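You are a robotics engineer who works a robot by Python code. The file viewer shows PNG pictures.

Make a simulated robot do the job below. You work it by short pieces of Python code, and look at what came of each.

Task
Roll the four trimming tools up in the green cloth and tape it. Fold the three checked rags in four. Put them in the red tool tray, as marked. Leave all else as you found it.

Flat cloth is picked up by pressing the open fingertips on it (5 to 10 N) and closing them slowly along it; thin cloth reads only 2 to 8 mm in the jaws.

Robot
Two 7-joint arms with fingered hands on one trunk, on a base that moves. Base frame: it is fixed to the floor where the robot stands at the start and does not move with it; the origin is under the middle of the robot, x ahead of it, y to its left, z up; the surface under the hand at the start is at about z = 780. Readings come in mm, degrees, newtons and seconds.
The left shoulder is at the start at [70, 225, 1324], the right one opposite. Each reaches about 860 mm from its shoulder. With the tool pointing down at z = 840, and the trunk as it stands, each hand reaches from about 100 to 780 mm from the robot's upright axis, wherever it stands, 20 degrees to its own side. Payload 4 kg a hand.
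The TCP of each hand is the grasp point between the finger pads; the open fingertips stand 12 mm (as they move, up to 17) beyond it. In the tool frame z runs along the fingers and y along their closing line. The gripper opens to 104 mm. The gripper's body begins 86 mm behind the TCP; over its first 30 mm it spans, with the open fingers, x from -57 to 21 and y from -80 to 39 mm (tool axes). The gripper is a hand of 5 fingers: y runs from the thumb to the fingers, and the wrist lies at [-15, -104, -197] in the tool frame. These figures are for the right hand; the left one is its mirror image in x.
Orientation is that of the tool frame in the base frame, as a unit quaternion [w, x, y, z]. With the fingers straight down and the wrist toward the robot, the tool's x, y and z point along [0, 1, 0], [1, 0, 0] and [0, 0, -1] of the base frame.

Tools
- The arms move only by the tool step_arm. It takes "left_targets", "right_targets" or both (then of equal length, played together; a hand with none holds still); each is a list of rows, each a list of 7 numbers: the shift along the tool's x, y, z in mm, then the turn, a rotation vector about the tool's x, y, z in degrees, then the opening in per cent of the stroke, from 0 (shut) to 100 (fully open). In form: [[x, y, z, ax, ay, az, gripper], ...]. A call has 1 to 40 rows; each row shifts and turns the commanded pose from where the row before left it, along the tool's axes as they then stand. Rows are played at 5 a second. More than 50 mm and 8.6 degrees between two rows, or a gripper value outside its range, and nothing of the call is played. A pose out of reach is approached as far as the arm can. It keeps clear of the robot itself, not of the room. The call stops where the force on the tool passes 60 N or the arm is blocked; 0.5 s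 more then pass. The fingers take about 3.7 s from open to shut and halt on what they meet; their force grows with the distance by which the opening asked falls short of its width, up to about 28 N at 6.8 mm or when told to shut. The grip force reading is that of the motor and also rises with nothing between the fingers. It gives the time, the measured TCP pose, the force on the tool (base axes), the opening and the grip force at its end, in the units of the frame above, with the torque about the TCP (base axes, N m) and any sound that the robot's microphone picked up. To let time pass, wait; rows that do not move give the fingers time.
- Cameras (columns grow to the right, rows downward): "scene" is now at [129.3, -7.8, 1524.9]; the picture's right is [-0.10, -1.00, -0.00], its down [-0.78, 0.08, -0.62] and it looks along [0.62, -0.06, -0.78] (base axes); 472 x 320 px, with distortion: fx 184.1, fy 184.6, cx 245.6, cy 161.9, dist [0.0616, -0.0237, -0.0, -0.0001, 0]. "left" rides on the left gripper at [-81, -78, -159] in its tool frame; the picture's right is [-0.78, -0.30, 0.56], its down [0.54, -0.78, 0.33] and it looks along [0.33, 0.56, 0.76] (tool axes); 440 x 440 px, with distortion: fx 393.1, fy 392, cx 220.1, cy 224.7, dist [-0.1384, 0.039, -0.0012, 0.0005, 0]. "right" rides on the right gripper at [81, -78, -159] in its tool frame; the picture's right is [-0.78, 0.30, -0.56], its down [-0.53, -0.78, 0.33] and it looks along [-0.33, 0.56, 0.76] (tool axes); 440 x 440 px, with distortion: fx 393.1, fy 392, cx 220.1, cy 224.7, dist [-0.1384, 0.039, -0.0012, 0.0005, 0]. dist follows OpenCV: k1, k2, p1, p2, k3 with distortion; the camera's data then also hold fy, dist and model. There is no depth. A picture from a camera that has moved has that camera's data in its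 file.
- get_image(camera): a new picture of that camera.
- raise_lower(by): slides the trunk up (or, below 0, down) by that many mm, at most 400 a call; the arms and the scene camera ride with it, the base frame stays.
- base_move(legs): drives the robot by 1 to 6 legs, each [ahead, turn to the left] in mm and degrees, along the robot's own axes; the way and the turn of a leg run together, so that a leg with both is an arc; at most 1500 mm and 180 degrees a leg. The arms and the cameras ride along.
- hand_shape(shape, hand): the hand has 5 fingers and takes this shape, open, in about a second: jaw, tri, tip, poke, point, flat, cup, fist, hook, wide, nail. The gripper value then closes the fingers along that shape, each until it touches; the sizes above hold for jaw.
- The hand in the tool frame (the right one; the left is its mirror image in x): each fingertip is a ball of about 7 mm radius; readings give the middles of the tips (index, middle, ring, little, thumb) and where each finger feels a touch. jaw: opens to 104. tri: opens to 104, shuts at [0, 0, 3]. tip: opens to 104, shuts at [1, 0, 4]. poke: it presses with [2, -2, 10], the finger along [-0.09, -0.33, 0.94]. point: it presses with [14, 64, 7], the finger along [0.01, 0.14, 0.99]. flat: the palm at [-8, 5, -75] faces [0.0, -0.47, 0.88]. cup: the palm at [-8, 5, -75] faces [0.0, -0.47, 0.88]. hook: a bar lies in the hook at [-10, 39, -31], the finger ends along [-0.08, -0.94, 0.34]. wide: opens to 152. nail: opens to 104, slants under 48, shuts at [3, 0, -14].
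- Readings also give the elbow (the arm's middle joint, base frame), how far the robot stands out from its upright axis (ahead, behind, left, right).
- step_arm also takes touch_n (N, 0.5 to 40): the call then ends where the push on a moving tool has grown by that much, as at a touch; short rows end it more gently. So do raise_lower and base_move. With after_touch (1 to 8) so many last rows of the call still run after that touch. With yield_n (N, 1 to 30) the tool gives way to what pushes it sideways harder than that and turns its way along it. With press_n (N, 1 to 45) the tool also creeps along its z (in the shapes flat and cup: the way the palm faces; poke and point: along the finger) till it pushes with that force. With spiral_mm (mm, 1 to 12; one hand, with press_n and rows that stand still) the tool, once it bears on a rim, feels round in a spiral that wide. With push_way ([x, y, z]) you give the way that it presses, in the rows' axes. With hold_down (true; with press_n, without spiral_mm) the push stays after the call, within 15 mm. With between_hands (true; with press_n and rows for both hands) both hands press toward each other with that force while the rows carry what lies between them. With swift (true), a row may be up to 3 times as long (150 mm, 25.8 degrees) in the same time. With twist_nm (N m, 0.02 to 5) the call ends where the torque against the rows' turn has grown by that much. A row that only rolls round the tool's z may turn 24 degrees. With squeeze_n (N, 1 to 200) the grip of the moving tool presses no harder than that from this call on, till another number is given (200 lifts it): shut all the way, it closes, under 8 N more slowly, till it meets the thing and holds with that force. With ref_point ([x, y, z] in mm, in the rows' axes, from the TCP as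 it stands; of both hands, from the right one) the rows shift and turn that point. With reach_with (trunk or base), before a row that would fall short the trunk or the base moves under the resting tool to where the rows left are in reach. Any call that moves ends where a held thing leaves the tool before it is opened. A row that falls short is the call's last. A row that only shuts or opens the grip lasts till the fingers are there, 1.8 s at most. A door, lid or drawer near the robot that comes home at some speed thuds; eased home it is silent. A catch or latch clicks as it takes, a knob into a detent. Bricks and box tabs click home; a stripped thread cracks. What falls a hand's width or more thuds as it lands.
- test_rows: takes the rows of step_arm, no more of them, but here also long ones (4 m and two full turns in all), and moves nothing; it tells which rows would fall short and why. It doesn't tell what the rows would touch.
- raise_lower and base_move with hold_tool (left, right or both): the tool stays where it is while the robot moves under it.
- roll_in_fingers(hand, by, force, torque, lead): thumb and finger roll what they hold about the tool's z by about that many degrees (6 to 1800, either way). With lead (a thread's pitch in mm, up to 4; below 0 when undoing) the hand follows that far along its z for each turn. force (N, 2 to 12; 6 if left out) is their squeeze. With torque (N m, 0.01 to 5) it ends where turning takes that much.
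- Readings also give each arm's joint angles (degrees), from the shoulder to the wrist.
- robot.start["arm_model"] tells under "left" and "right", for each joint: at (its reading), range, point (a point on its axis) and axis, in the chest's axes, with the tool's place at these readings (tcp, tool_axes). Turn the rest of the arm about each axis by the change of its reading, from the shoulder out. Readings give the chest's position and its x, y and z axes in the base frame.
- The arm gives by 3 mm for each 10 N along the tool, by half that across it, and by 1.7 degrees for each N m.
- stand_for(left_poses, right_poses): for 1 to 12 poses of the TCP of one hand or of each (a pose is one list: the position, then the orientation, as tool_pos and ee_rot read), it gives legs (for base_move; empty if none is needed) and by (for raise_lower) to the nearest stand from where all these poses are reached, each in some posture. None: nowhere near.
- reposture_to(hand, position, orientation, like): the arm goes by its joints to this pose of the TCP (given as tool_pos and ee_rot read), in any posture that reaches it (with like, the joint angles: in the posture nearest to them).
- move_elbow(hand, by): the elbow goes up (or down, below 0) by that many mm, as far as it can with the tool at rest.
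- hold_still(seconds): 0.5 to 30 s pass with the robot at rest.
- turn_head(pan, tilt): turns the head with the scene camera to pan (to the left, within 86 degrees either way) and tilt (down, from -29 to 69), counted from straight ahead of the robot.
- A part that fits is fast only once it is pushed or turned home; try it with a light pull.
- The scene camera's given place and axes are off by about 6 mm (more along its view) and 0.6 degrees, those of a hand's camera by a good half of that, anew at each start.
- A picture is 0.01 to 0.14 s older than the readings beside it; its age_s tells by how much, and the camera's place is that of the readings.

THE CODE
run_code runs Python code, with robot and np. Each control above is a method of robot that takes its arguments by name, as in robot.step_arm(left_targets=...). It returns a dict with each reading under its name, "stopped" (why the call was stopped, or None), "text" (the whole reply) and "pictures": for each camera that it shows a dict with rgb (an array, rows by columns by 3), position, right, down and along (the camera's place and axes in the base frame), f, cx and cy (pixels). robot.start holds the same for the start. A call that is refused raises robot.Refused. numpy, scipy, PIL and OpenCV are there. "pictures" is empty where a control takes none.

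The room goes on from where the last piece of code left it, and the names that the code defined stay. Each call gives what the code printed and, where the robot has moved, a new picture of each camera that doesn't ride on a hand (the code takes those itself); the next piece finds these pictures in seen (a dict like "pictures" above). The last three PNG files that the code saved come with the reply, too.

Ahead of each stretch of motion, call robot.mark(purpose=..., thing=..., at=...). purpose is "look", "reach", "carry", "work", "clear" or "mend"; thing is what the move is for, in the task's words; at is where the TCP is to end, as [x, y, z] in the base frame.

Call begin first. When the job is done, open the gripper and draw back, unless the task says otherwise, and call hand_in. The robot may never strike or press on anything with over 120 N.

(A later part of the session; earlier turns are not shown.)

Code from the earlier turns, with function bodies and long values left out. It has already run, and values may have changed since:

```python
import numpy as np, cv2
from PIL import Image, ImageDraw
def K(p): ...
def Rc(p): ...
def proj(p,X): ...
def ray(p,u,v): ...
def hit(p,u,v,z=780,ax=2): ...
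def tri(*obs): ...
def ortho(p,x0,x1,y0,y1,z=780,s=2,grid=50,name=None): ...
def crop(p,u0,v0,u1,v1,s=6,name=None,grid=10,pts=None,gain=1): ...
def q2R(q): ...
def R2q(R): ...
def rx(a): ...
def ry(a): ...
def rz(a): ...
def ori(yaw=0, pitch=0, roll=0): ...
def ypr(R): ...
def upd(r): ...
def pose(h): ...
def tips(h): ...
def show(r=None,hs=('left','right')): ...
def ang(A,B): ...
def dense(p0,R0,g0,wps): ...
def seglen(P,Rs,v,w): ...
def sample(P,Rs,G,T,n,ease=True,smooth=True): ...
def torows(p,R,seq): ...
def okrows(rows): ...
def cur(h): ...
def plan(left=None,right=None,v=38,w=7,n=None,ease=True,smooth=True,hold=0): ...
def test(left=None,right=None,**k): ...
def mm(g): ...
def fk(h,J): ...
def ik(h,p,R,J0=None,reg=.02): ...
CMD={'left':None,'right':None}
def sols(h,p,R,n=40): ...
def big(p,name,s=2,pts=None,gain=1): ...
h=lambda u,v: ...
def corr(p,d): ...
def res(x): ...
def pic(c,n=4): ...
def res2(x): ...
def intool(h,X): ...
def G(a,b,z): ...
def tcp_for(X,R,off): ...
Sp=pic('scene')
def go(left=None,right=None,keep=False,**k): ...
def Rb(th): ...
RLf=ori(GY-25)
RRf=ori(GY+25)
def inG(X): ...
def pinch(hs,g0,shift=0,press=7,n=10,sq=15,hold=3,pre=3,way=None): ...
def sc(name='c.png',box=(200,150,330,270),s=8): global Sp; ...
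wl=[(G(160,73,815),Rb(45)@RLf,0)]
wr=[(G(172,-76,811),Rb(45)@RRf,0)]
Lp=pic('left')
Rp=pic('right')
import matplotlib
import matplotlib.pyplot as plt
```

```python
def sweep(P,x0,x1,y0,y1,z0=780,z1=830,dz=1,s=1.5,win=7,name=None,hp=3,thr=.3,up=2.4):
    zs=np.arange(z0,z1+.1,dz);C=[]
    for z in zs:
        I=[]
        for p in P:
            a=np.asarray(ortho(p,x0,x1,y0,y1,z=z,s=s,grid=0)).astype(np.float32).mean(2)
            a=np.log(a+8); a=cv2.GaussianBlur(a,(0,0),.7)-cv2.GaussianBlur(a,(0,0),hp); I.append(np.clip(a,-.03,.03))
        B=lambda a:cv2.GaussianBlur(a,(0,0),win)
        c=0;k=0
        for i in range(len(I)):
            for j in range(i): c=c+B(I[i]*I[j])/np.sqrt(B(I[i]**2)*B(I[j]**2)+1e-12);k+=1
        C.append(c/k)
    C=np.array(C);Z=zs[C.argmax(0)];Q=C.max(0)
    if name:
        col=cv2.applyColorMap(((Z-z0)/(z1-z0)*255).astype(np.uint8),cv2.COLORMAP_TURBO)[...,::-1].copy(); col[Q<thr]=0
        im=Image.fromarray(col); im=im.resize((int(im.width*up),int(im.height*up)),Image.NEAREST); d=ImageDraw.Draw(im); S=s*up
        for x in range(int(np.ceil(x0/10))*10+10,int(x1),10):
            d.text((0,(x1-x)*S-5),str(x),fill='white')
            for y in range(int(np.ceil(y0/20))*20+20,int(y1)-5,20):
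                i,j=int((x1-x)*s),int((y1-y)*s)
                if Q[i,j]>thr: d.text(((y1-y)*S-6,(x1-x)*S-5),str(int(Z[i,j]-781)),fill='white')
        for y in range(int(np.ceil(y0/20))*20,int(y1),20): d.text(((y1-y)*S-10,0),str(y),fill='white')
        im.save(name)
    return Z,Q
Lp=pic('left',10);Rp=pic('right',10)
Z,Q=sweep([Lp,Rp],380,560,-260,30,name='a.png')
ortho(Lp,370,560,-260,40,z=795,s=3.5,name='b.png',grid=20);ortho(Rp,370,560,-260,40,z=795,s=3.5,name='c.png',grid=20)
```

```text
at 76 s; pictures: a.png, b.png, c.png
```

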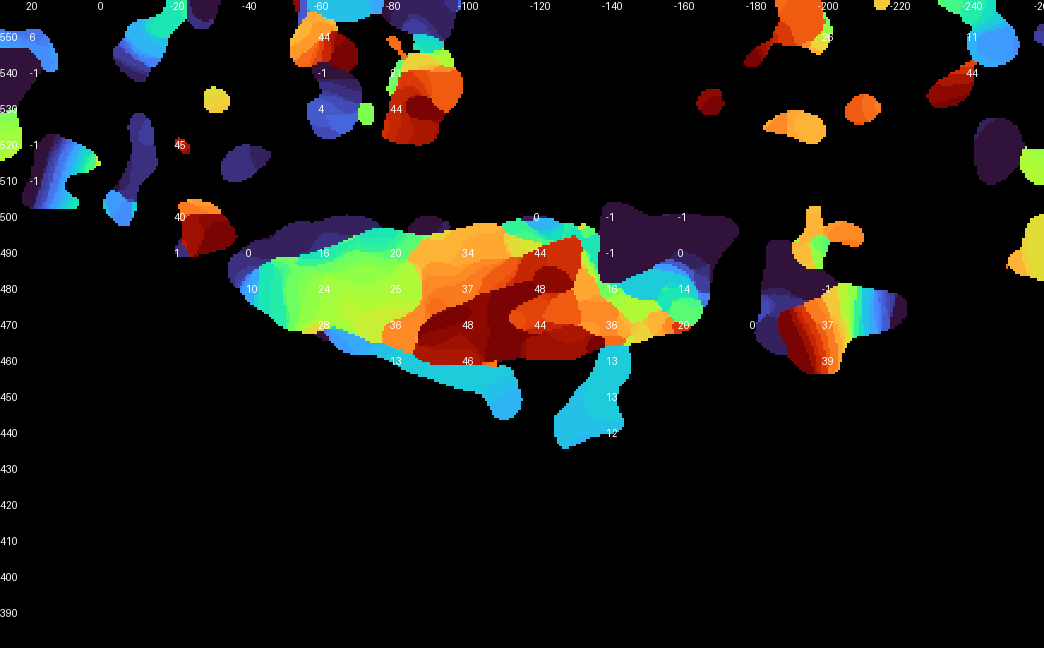

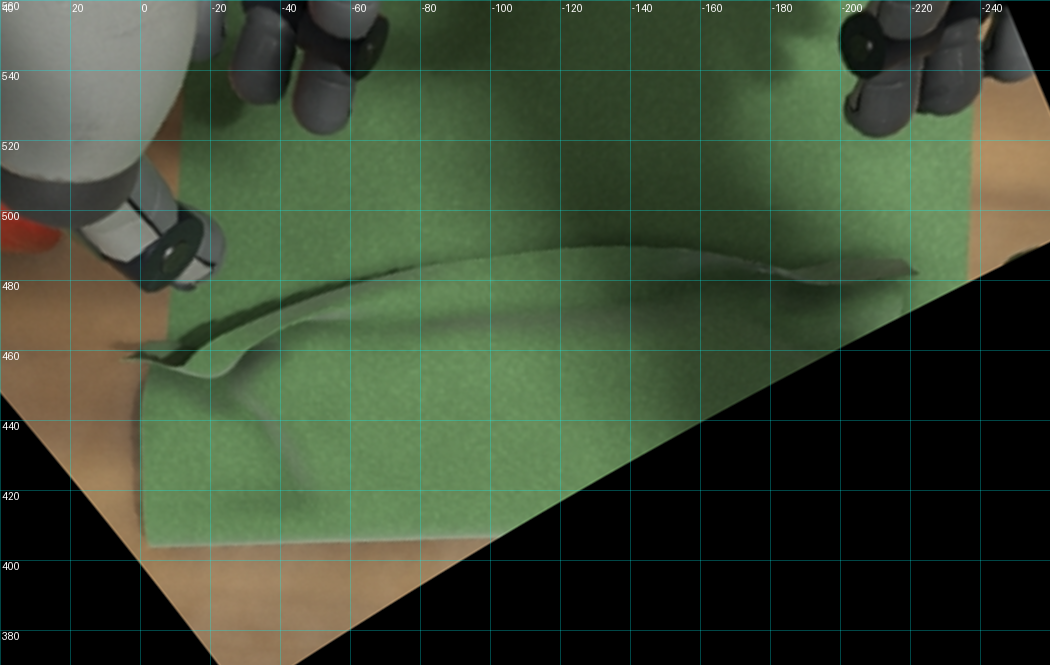

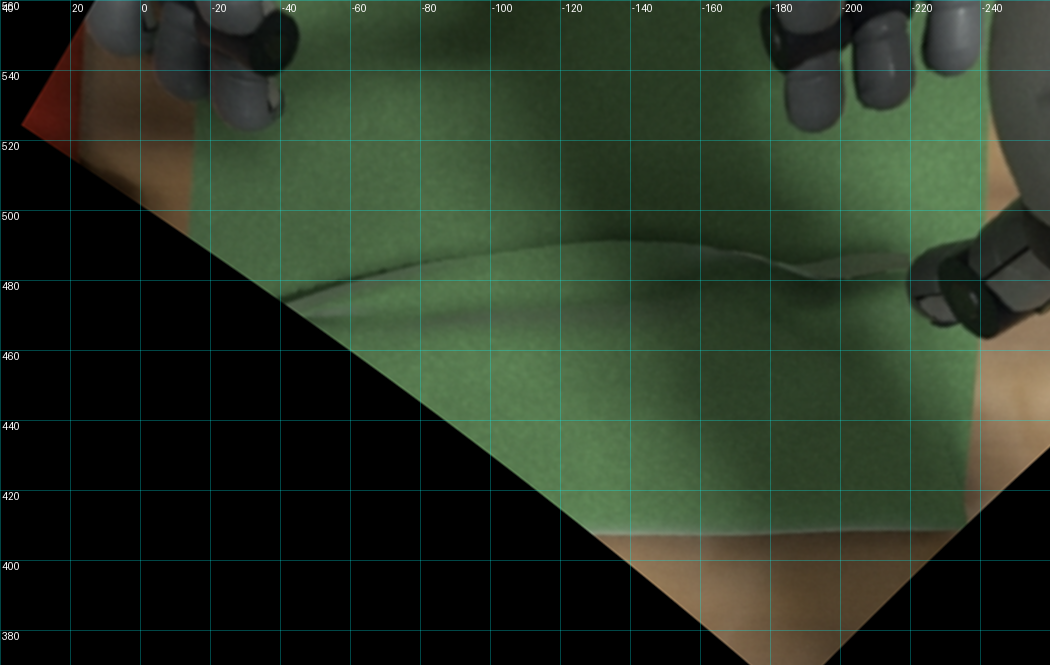

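```python
RLp=ori(-96,-30)
wl=[([480,60,895],ori(-50,0),25),([450,190,868],RLp,10)]
Rg=ori(1,-2)
wr=[([455,-135,850],ori(8,3),62),([439,-110,825],Rg,70)]
t=test(left=wl,right=wr,v=30)
if 'every row' in t['text']:
    robot.mark(purpose='reach',thing='tools in the green cloth',at=[439,-110,795])
    r=go(left=wl,right=wr,v=30)
    print(tips('right'))
    Lp=pic('left');Rp=pic('right');big(Lp,'a.png');ortho(Rp,370,560,-260,40,z=792,s=3.5,name='b.png',grid=20)
```

```text
14 rows: every row is in reach
left fingertips at the last pose, as now bent (base frame): [[441.0, 170.0, 875.0], [458.0, 168.0, 875.0], [475.0, 167.0, 879.0], [489.0, 170.0, 890.0], [451.0, 208.0, 853.0]]
right fingertips at the last pose, as now bent (base frame): [[465.0, -103.0, 822.0], [465.0, -120.0, 822.0], [466.0, -137.0, 826.0], [467.0, -152.0, 838.0], [414.0, -110.0, 822.0]]
t 79.3 stopped None
  left [449.5 190.  867.6] ypr [-95.7 -29.8  -0.2] F [1.2, 0.9, -0.2] gap 10.8 grip 0.0 J [75, 41, -137, 67, 16, 61, 37] elb [316.0, 431.0, 1243.0]
  right [ 439.  -110.1  824.8] ypr [ 1.  -1.9 -0.1] F [-0.8, -0.6, 0.2] gap 69.9 grip 0.1 J [0, 19, -37, 107, -10, -66, 43] elb [86.0, -320.0, 1009.0]
[[ 481.5 -102.4  822.3]
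 [ 482.2 -120.6  822.3]
 [ 482.7 -137.4  826.9]
 [ 483.3 -151.4  839.3]
 [ 394.8 -111.1  820.4]]
at 79 s; pictures: scene, a.png, b.png
```

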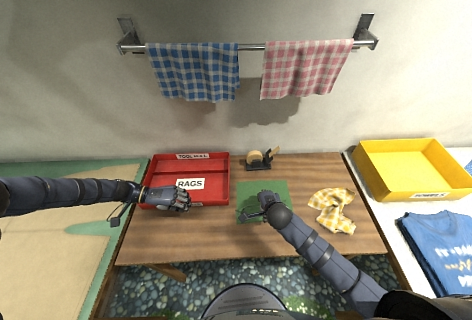

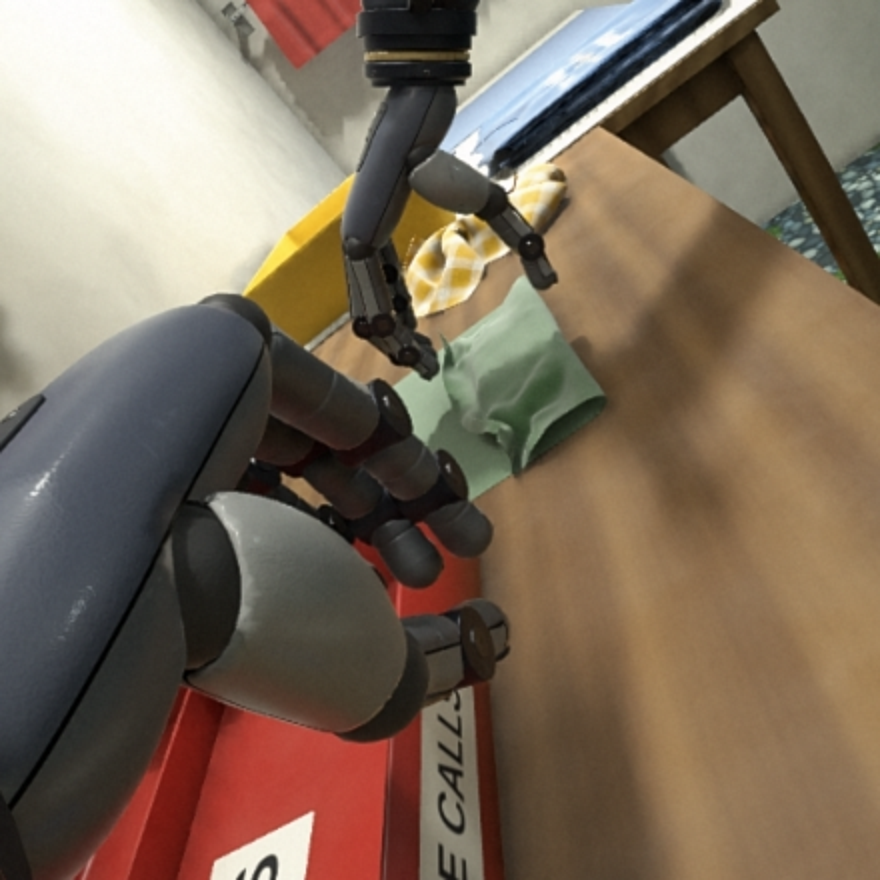

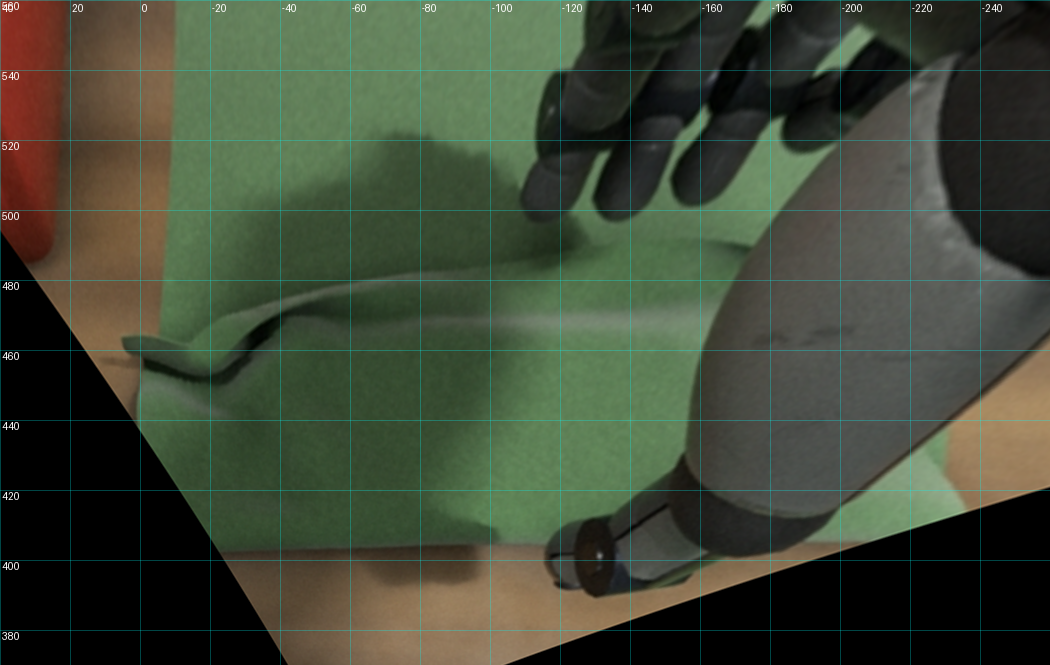

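```python
def view(p,X,w=200,name='a.png',N=900,gain=1.2,pts=None):
    X=np.array(X,float); f=X-p['position']; d=np.linalg.norm(f); f/=d
    rt=np.cross(f,[0,0,1.]); rt/=np.linalg.norm(rt); dn=np.cross(f,rt)
    g=(np.arange(N)-N/2+.5)/N*w; H=int(N*.75); gv=g[(N-H)//2:(N-H)//2+H]
    P=X+g[None,:,None]*rt+gv[:,None,None]*dn
    uv=np.nan_to_num(proj(p,P),nan=-10).astype(np.float32)
    o=cv2.remap(np.ascontiguousarray(p['rgb']),uv[...,0],uv[...,1],cv2.INTER_CUBIC)
    im=Image.fromarray(np.clip(o*float(gain),0,255).astype(np.uint8))
    if pts is not None:
        dr=ImageDraw.Draw(im)
        for q in pts:
            v=np.array(q,float)-p['position']; v=v/(v@f)*d; c=N/2+(v@rt)/w*N; rr=H/2+(v@dn)/w*N; dr.ellipse([c-3,rr-3,c+3,rr+3],outline=(255,0,255))
    im.save(name); return im
r=go(right=[([440,-110,795.5],Rg,70)],v=10)
robot.mark(purpose='work',thing='tools in the green cloth: gather and roll',at=[425,-110,795])
r=go(right=[([425,-110,795],Rg,30)],n=12,ease=False,hold=2,squeeze_n=6,keep=True)
print(tips('right'))
Lp=pic('left');Rp=pic('right');view(Lp,[430,-70,800],220);big(Rp,'b.png',gain=1.4);sc()
```

```text
t 80.3 stopped None
  right [ 439.8 -110.2  795.3] ypr [ 1.1 -2.3 -0.2] F [-2.9, -2.1, -0.4] gap 69.9 grip 0.0 J [-1, 18, -37, 102, -13, -60, 44] elb [82.0, -316.0, 1007.0]
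t 83.3 stopped None
  right [ 425.8 -110.2  796.7] ypr [ 1.1 -2.5 -0.3] F [-0.6, 0.2, 4.5] gap 37.4 grip 5.2 J [-3, 18, -37, 104, -14, -60, 45] elb [69.0, -318.0, 1008.0]
   * left_mean force: [1.04, 2.42, 0.6]
   * right_mean force: [-0.95, 0.32, 3.9]
[[ 452.6 -103.9  793.9]
 [ 452.7 -120.1  794.2]
 [ 449.2 -137.8  796.8]
 [ 448.6 -153.   809.8]
 [ 400.9 -111.4  792.2]]
at 83 s; pictures: scene, a.png, b.png, c.png
```

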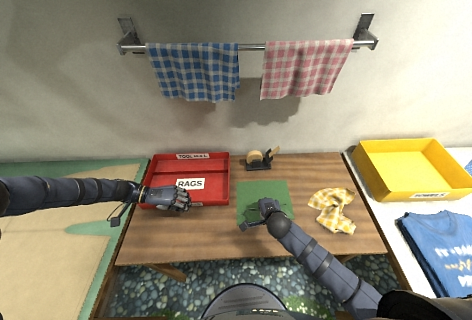

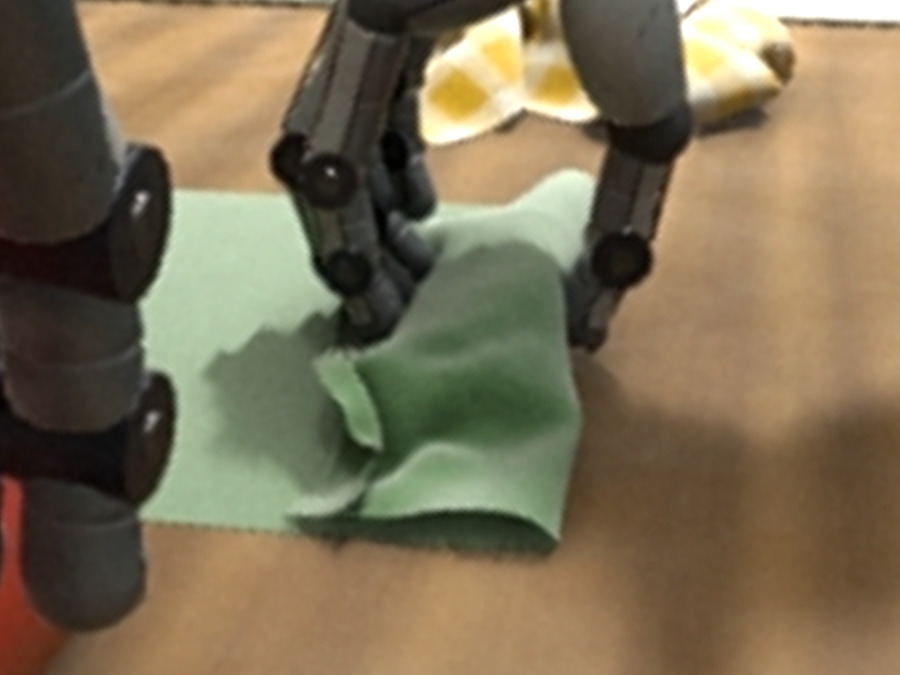

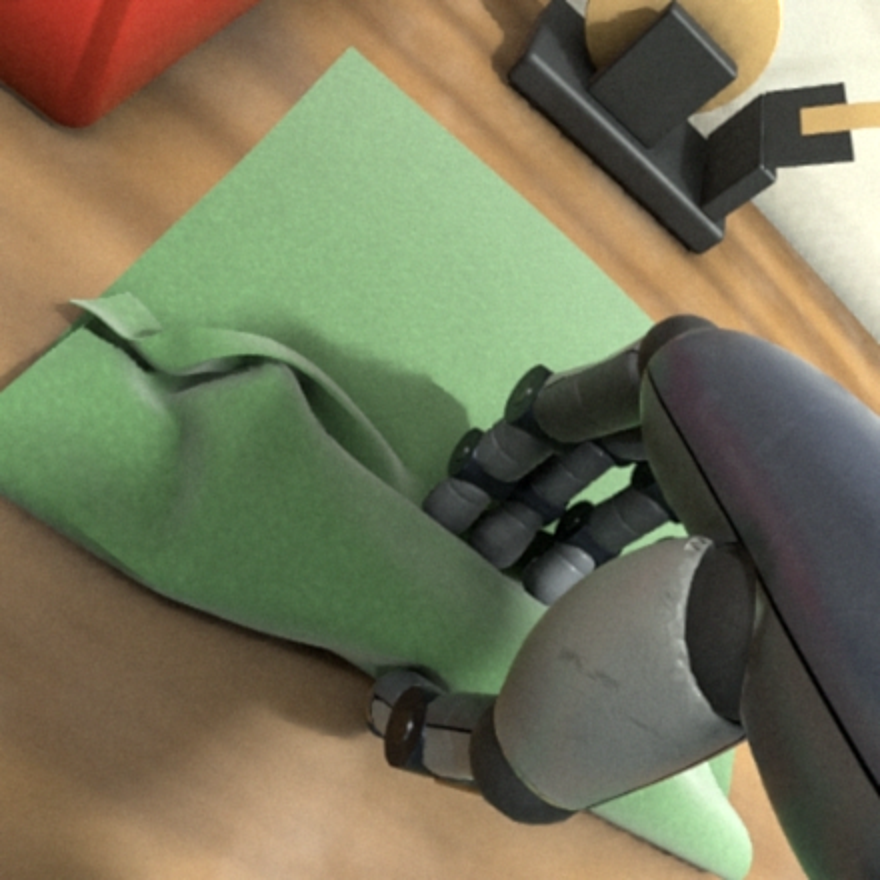

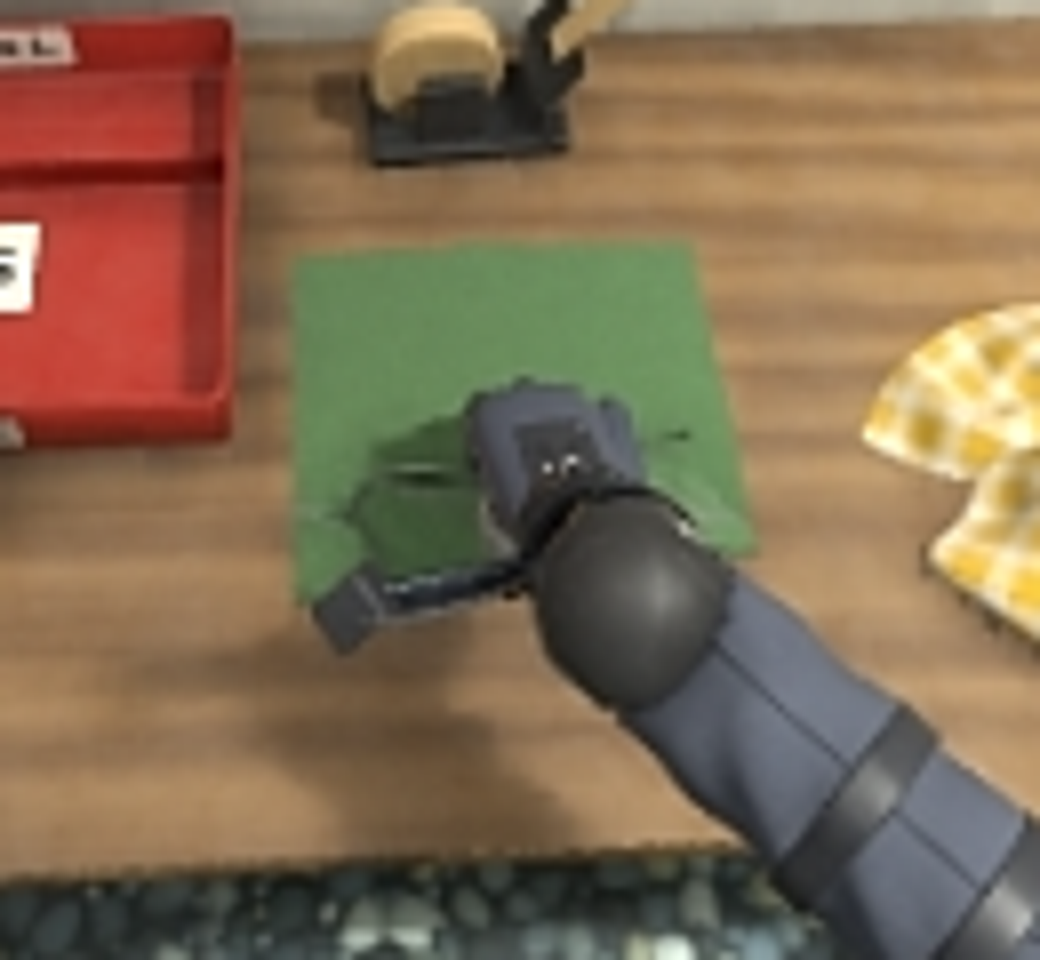

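```python
def stroke_wps(x0,x1,y,yaw,th0,th1,half,z0=794,z1=802,n=6):
    W=[]
    for t in np.arange(1,n+1)/n:
        th=th0+(th1-th0)*t; zf=z0+(z1-z0)*t
        R=ori(yaw,th); z=zf+half*np.sin(np.radians(th))+3.5*np.cos(np.radians(th))
        W.append(([x0+(x1-x0)*t,y+(x1-x0)*t*np.tan(np.radians(yaw-4)),z],R,None))
    return W
W=stroke_wps(426,398,-110,1,-2,76,26,z0=795,z1=803)
for w in W: print(np.round(w[0],1),ypr(w[1]))
t=test(right=W,w=5)
r=go(right=W[:3],w=5,keep=True)
print(tips('right'))
Lp=pic('left');Rp=pic('right');view(Lp,[430,-70,800],220);big(Rp,'b.png',gain=1.4);sc()
```

```text
[ 421.3 -109.8  804.7] [ 1. 11. -0.]
[ 416.7 -109.5  811.4] [ 1. 24.  0.]
[ 412.  -109.3  817.4] [ 1. 37.  0.]
[ 407.3 -109.   822.5] [ 1. 50.  0.]
[ 402.7 -108.8  826.4] [ 1. 63. -0.]
[ 398.  -108.5  829.1] [ 1. 76.  0.]
18 rows: every row is in reach
right fingertips at the last pose, as now bent (base frame): [[400.0, -103.0, 801.0], [400.0, -120.0, 802.0], [403.0, -137.0, 806.0], [416.0, -152.0, 809.0], [389.0, -110.0, 852.0]]
t 85.5 stopped stopped in row 9 (right hand): the held thing left the tool; the commanded pose is now the measured one
  right [ 413.6 -109.4  815.2] ypr [ 0.8 32.9 -0. ] F [-0.4, -0.1, 0.3] gap 29.8 grip 0.1 J [14, 12, -32, 92, 16, -94, 31] elb [167.0, -284.0, 1014.0]
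   * stopped in row 9 (right hand): the held thing left the tool; the commanded pose is now the measured one
[[ 430.2 -103.3  799.2]
 [ 429.7 -119.6  800.3]
 [ 432.7 -137.8  802.3]
 [ 441.5 -150.9  811.5]
 [ 392.2 -109.2  824.7]]
at 86 s; pictures: scene, a.png, b.png, c.png
```

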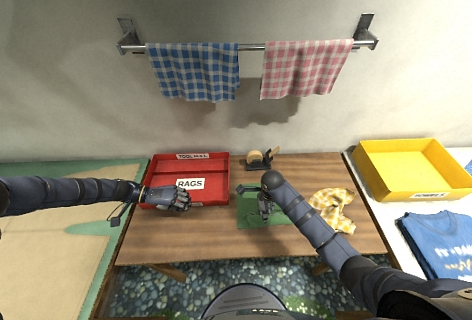

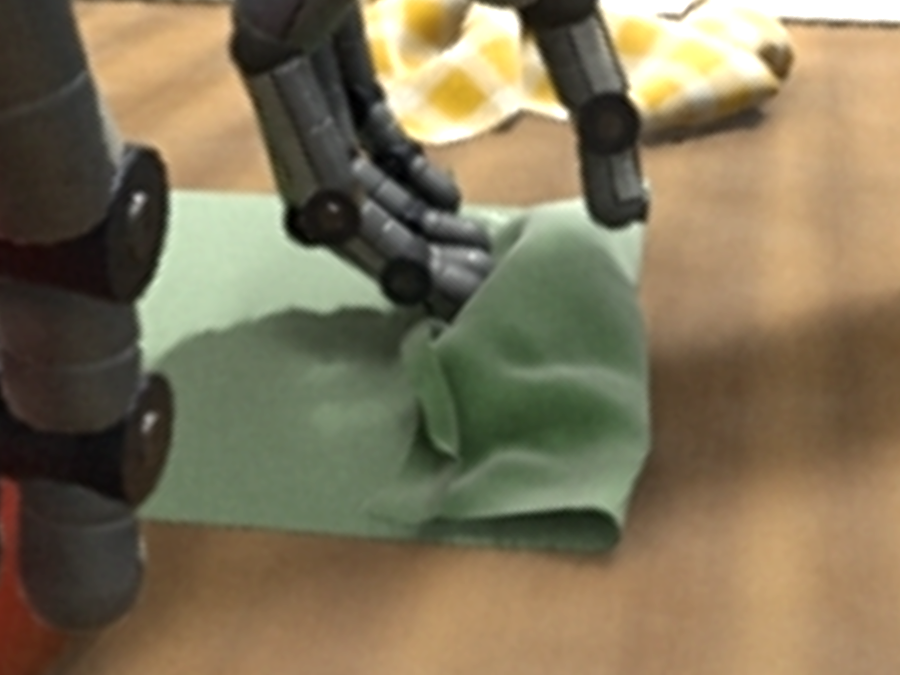

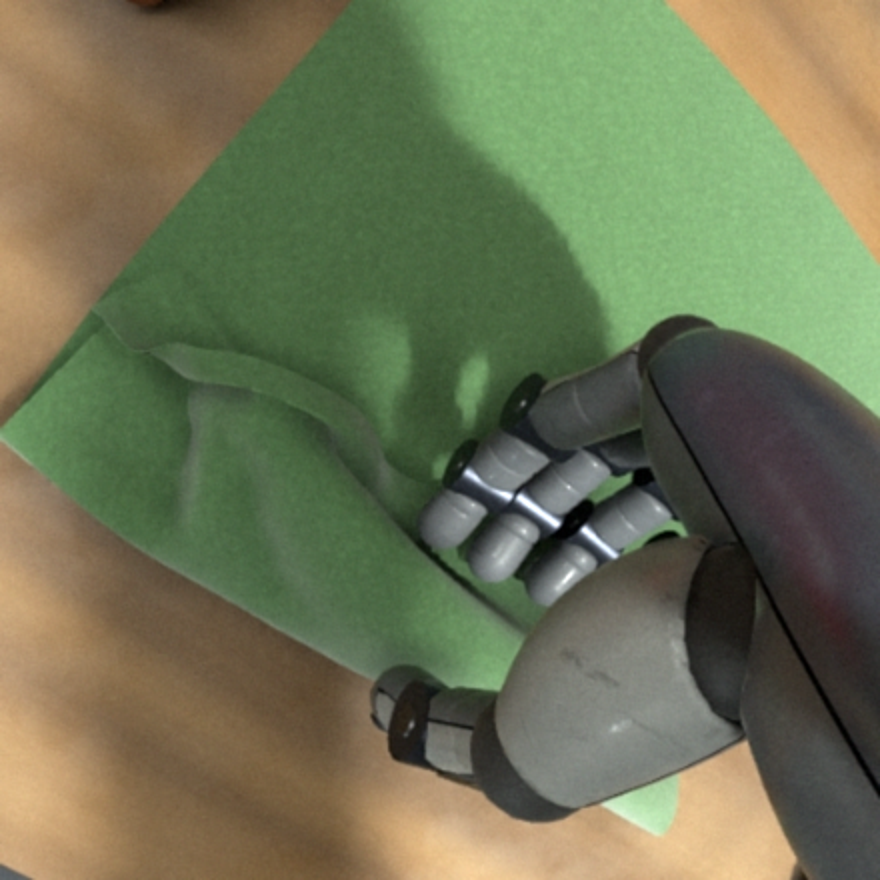

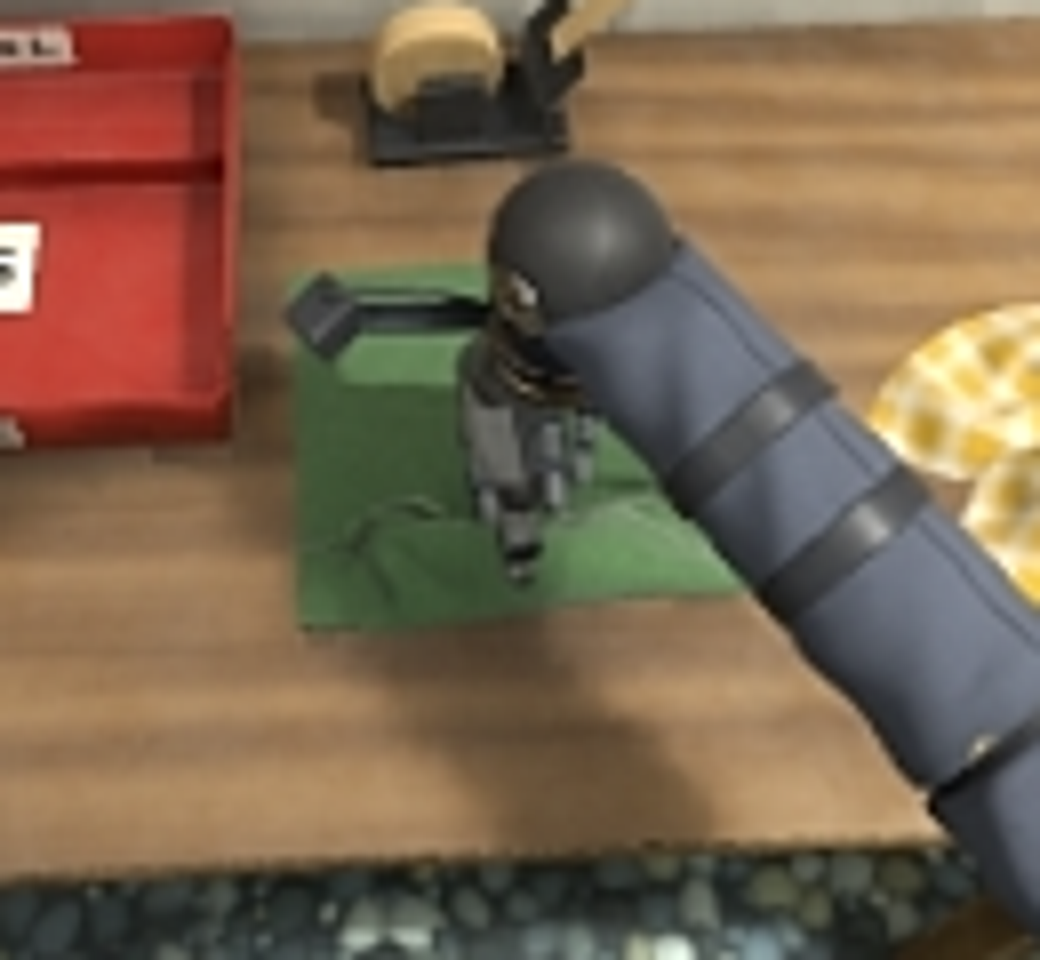

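```python
Lp=pic('left',8);Rp=pic('right',8)
ortho(Rp,340,520,-260,40,z=795,s=3.5,name='a.png',grid=20)
view(Lp,[410,-70,795],150,name='b.png',pts=[[x,y,z] for x in(390,410,430) for y in(-5,-115) for z in(781,)]+[[410,-115,806]])
ortho(Sp,340,620,-260,40,z=790,s=3,name='c.png',grid=20)
```

```text
at 86 s; pictures: a.png, b.png, c.png
```

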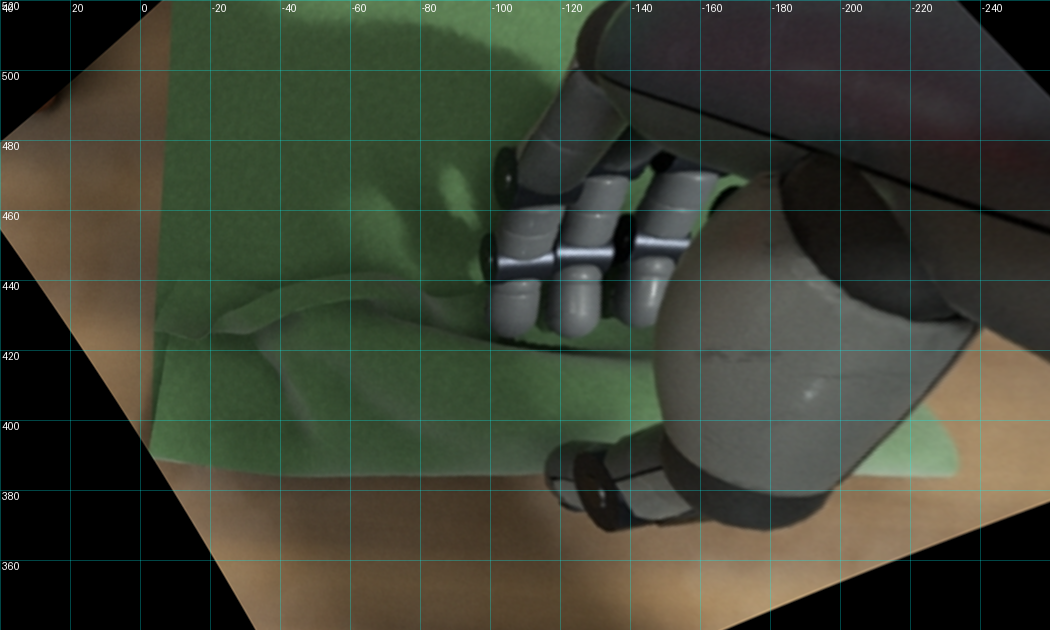

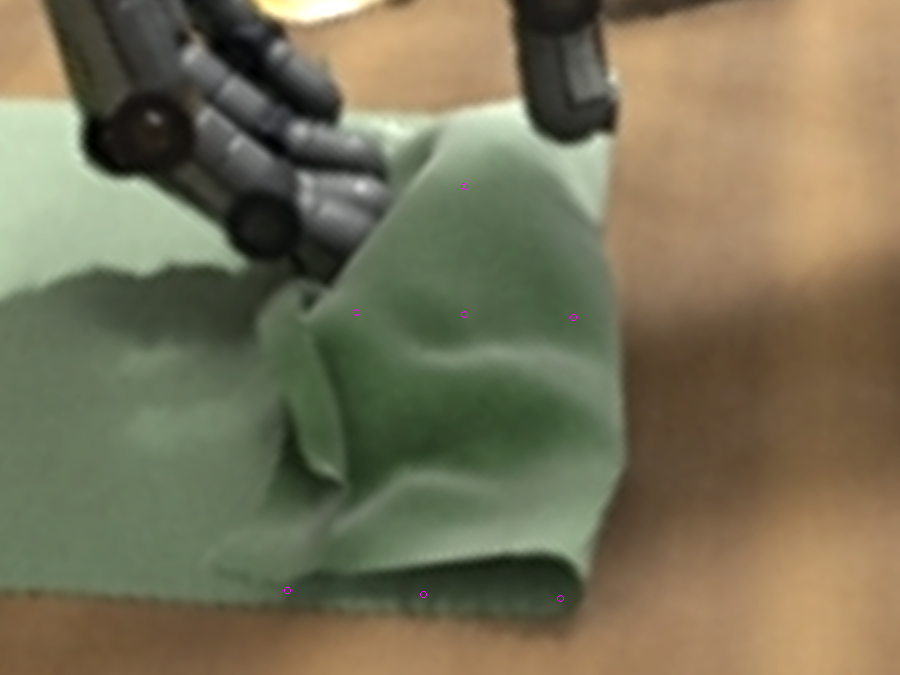

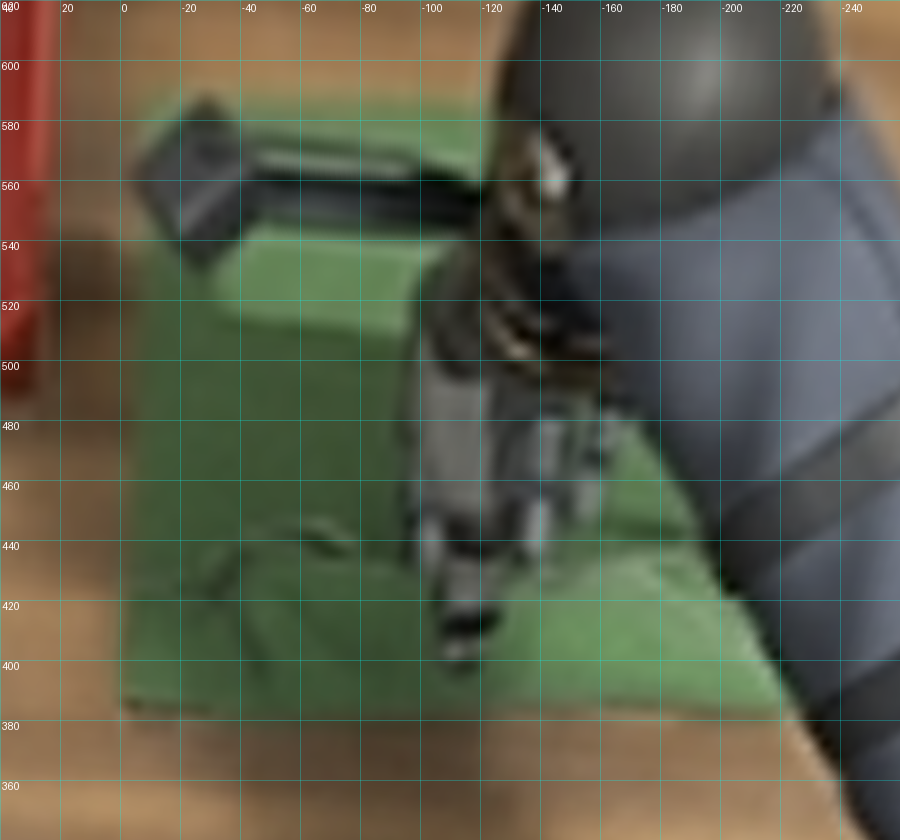

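```python
robot.mark(purpose='mend',thing='tools in the green cloth: grip anew',at=[403,-110,793])
Rg=ori(1,-3)
r=go(right=[([412,-109.5,818],ori(1,18),45),([403.5,-110,806],Rg,46),([403.5,-110,793.5],Rg,46)],v=10,w=6)
print(tips('right'))
r=go(right=[([400,-110,792.5],Rg,0)],n=8,ease=False,hold=3,squeeze_n=8,keep=True)
print(tips('right'))
Lp=pic('left');Rp=pic('right');view(Lp,[410,-70,800],200);big(Rp,'b.png',gain=1.4);sc()
```

```text
t 88.0 stopped None
  right [ 403.5 -110.1  794.1] ypr [ 1.  -2.9 -0. ] F [-1.9, -0.2, 0.8] gap 47.3 grip 0.0 J [-7, 19, -37, 106, -17, -59, 47] elb [49.0, -323.0, 1010.0]
   * right_touch: [-, -, -, -, [4.0, -35.0, 11.3]]
[[ 434.5 -103.8  790.9]
 [ 434.8 -120.4  791.7]
 [ 435.2 -136.2  795.6]
 [ 436.2 -151.3  808. ]
 [ 371.5 -111.4  789.3]]
t 91.1 stopped None
  right [ 401.9 -109.6  797.2] ypr [ 1.1 -3.5  0. ] F [0.0, -0.7, 6.5] gap 36.3 grip 5.3 J [-7, 19, -37, 107, -18, -59, 47] elb [46.0, -323.0, 1010.0]
   * left_mean force: [0.98, 2.29, 0.29]
   * right_mean force: [-0.02, -0.55, 6.57]
   * right_touch: [[5.9, 20.6, 6.1], [-10.2, 19.1, 6.8], -, -, [0.7, -17.9, 6.4]]
[[ 428.3 -103.   795.5]
 [ 428.5 -120.3  794.3]
 [ 424.  -138.3  797.4]
 [ 423.2 -152.6  809.9]
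 [ 377.5 -109.2  792.5]]
at 93 s; pictures: scene, a.png, b.png, c.png
```

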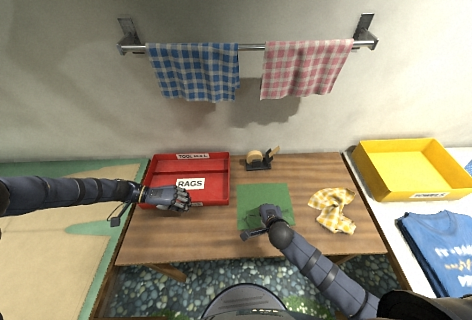

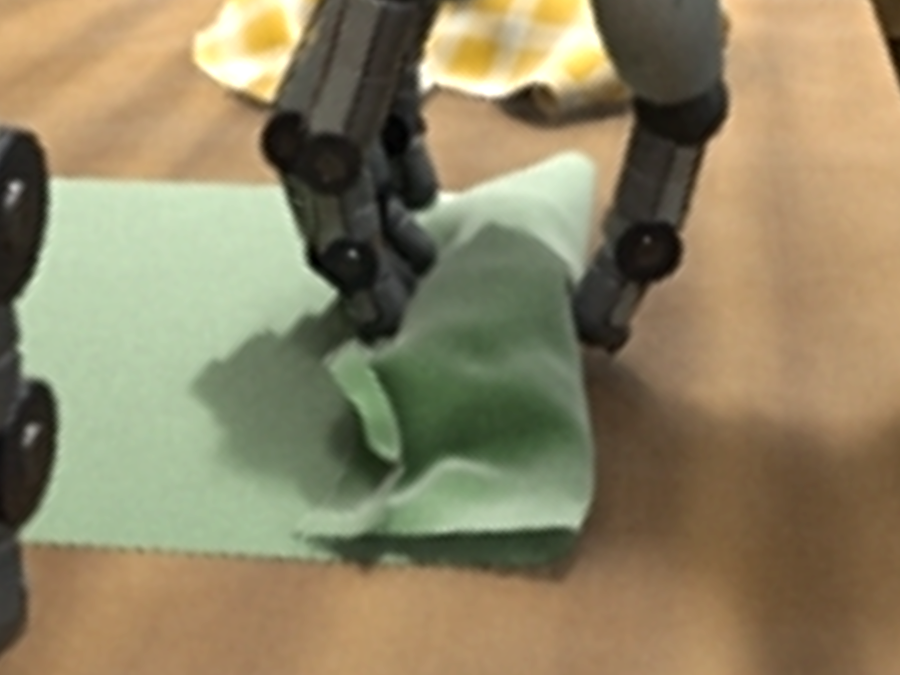

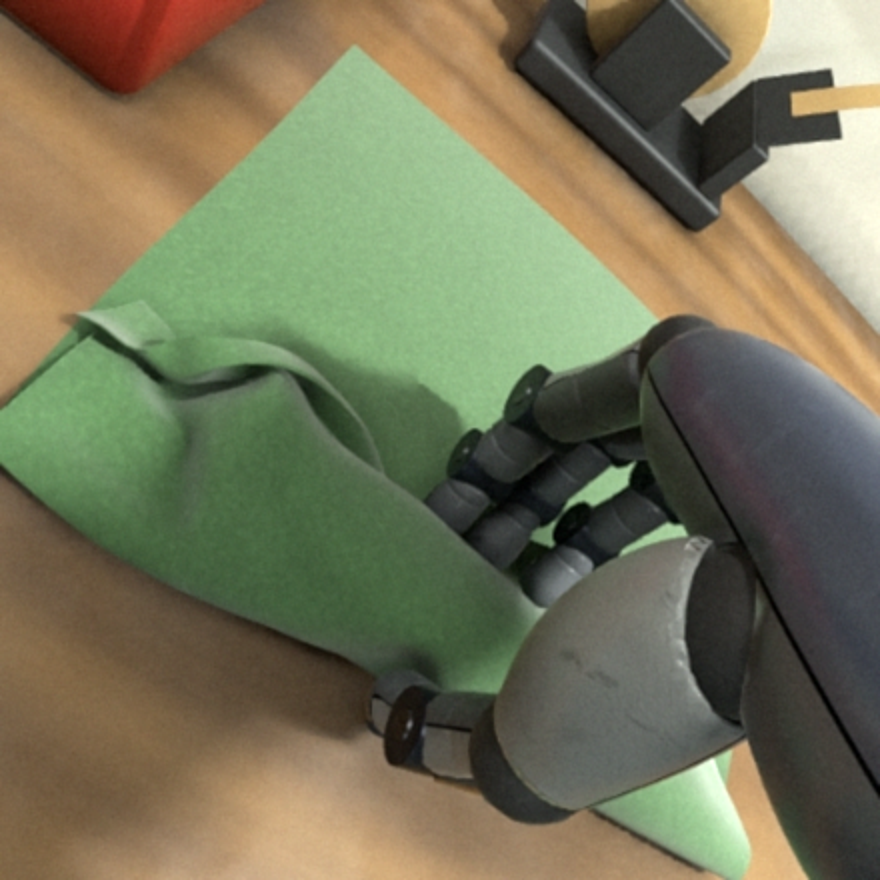

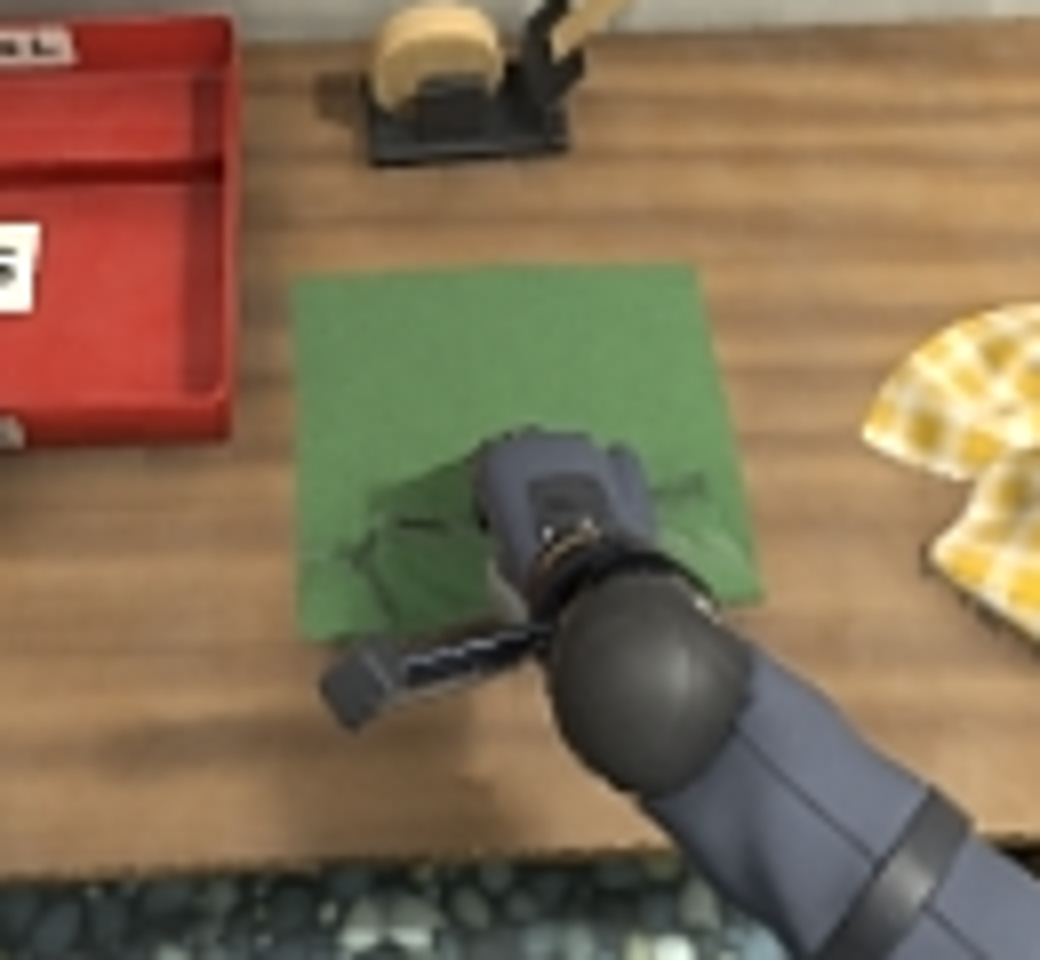

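```python
Rg=ori(1,-1.5)
CMD['right']=(np.array([400,-110,792.5]),ori(1,-3))
r=go(right=[([401,-110,793],Rg,46)],n=2,hold=2,keep=True)
print(tips('right'))
r=pinch(('right',),46,shift=4,press=12,sq=16,n=12,pre=4,hold=4)
print(tips('right'),r['text'].split('right_touch')[-1][:100])
Lp=pic('left');Rp=pic('right');view(Lp,[410,-70,800],200);big(Rp,'b.png',gain=1.4);sc()
```

```text
t 98.3 stopped None
  right [ 400.7 -109.8  793.5] ypr [ 1.1 -1.5 -0.1] F [0.2, 0.0, 1.2] gap 48.5 grip 0.0 J [-6, 19, -37, 107, -15, -61, 46] elb [51.0, -322.0, 1009.0]
   * left_mean force: [-0.28, 1.57, 0.6]
   * right_mean force: [0.25, -0.12, 1.8]
   * right_touch: [-, -, -, -, [4.2, -37.2, 11.8]]
[[ 432.5 -103.5  790.3]
 [ 432.4 -119.9  790.1]
 [ 432.2 -137.   794.4]
 [ 435.1 -152.2  807.1]
 [ 367.7 -110.   789.4]]
t 103.1 stopped None
  right [ 407.4 -108.9  800. ] ypr [ 1.1 -2.3  0.1] F [-0.1, 0.0, 11.3] gap 32.7 grip 5.1 J [-6, 19, -37, 107, -15, -61, 45] elb [54.0, -321.0, 1009.0]
   * left_mean force: [-0.8, 0.93, 0.94]
   * right_mean force: [0.17, -0.1, 14.94]
   * right_touch: [[6.3, 19.7, 7.9], -, -, -, [0.0, -17.3, 6.6]]
[[ 428.6 -104.1  797.8]
 [ 431.6 -119.8  796.9]
 [ 426.5 -134.4  800.9]
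 [ 428.  -150.8  812.1]
 [ 383.8 -108.4  796.2]] : [[6.3, 19.7, 7.9], -, -, -, [0.0, -17.3, 6.6]]
right_joint angles: [-5.8, 19.0, -36.7, 106.9, -15.
at 105 s; pictures: scene, a.png, b.png, c.png
```

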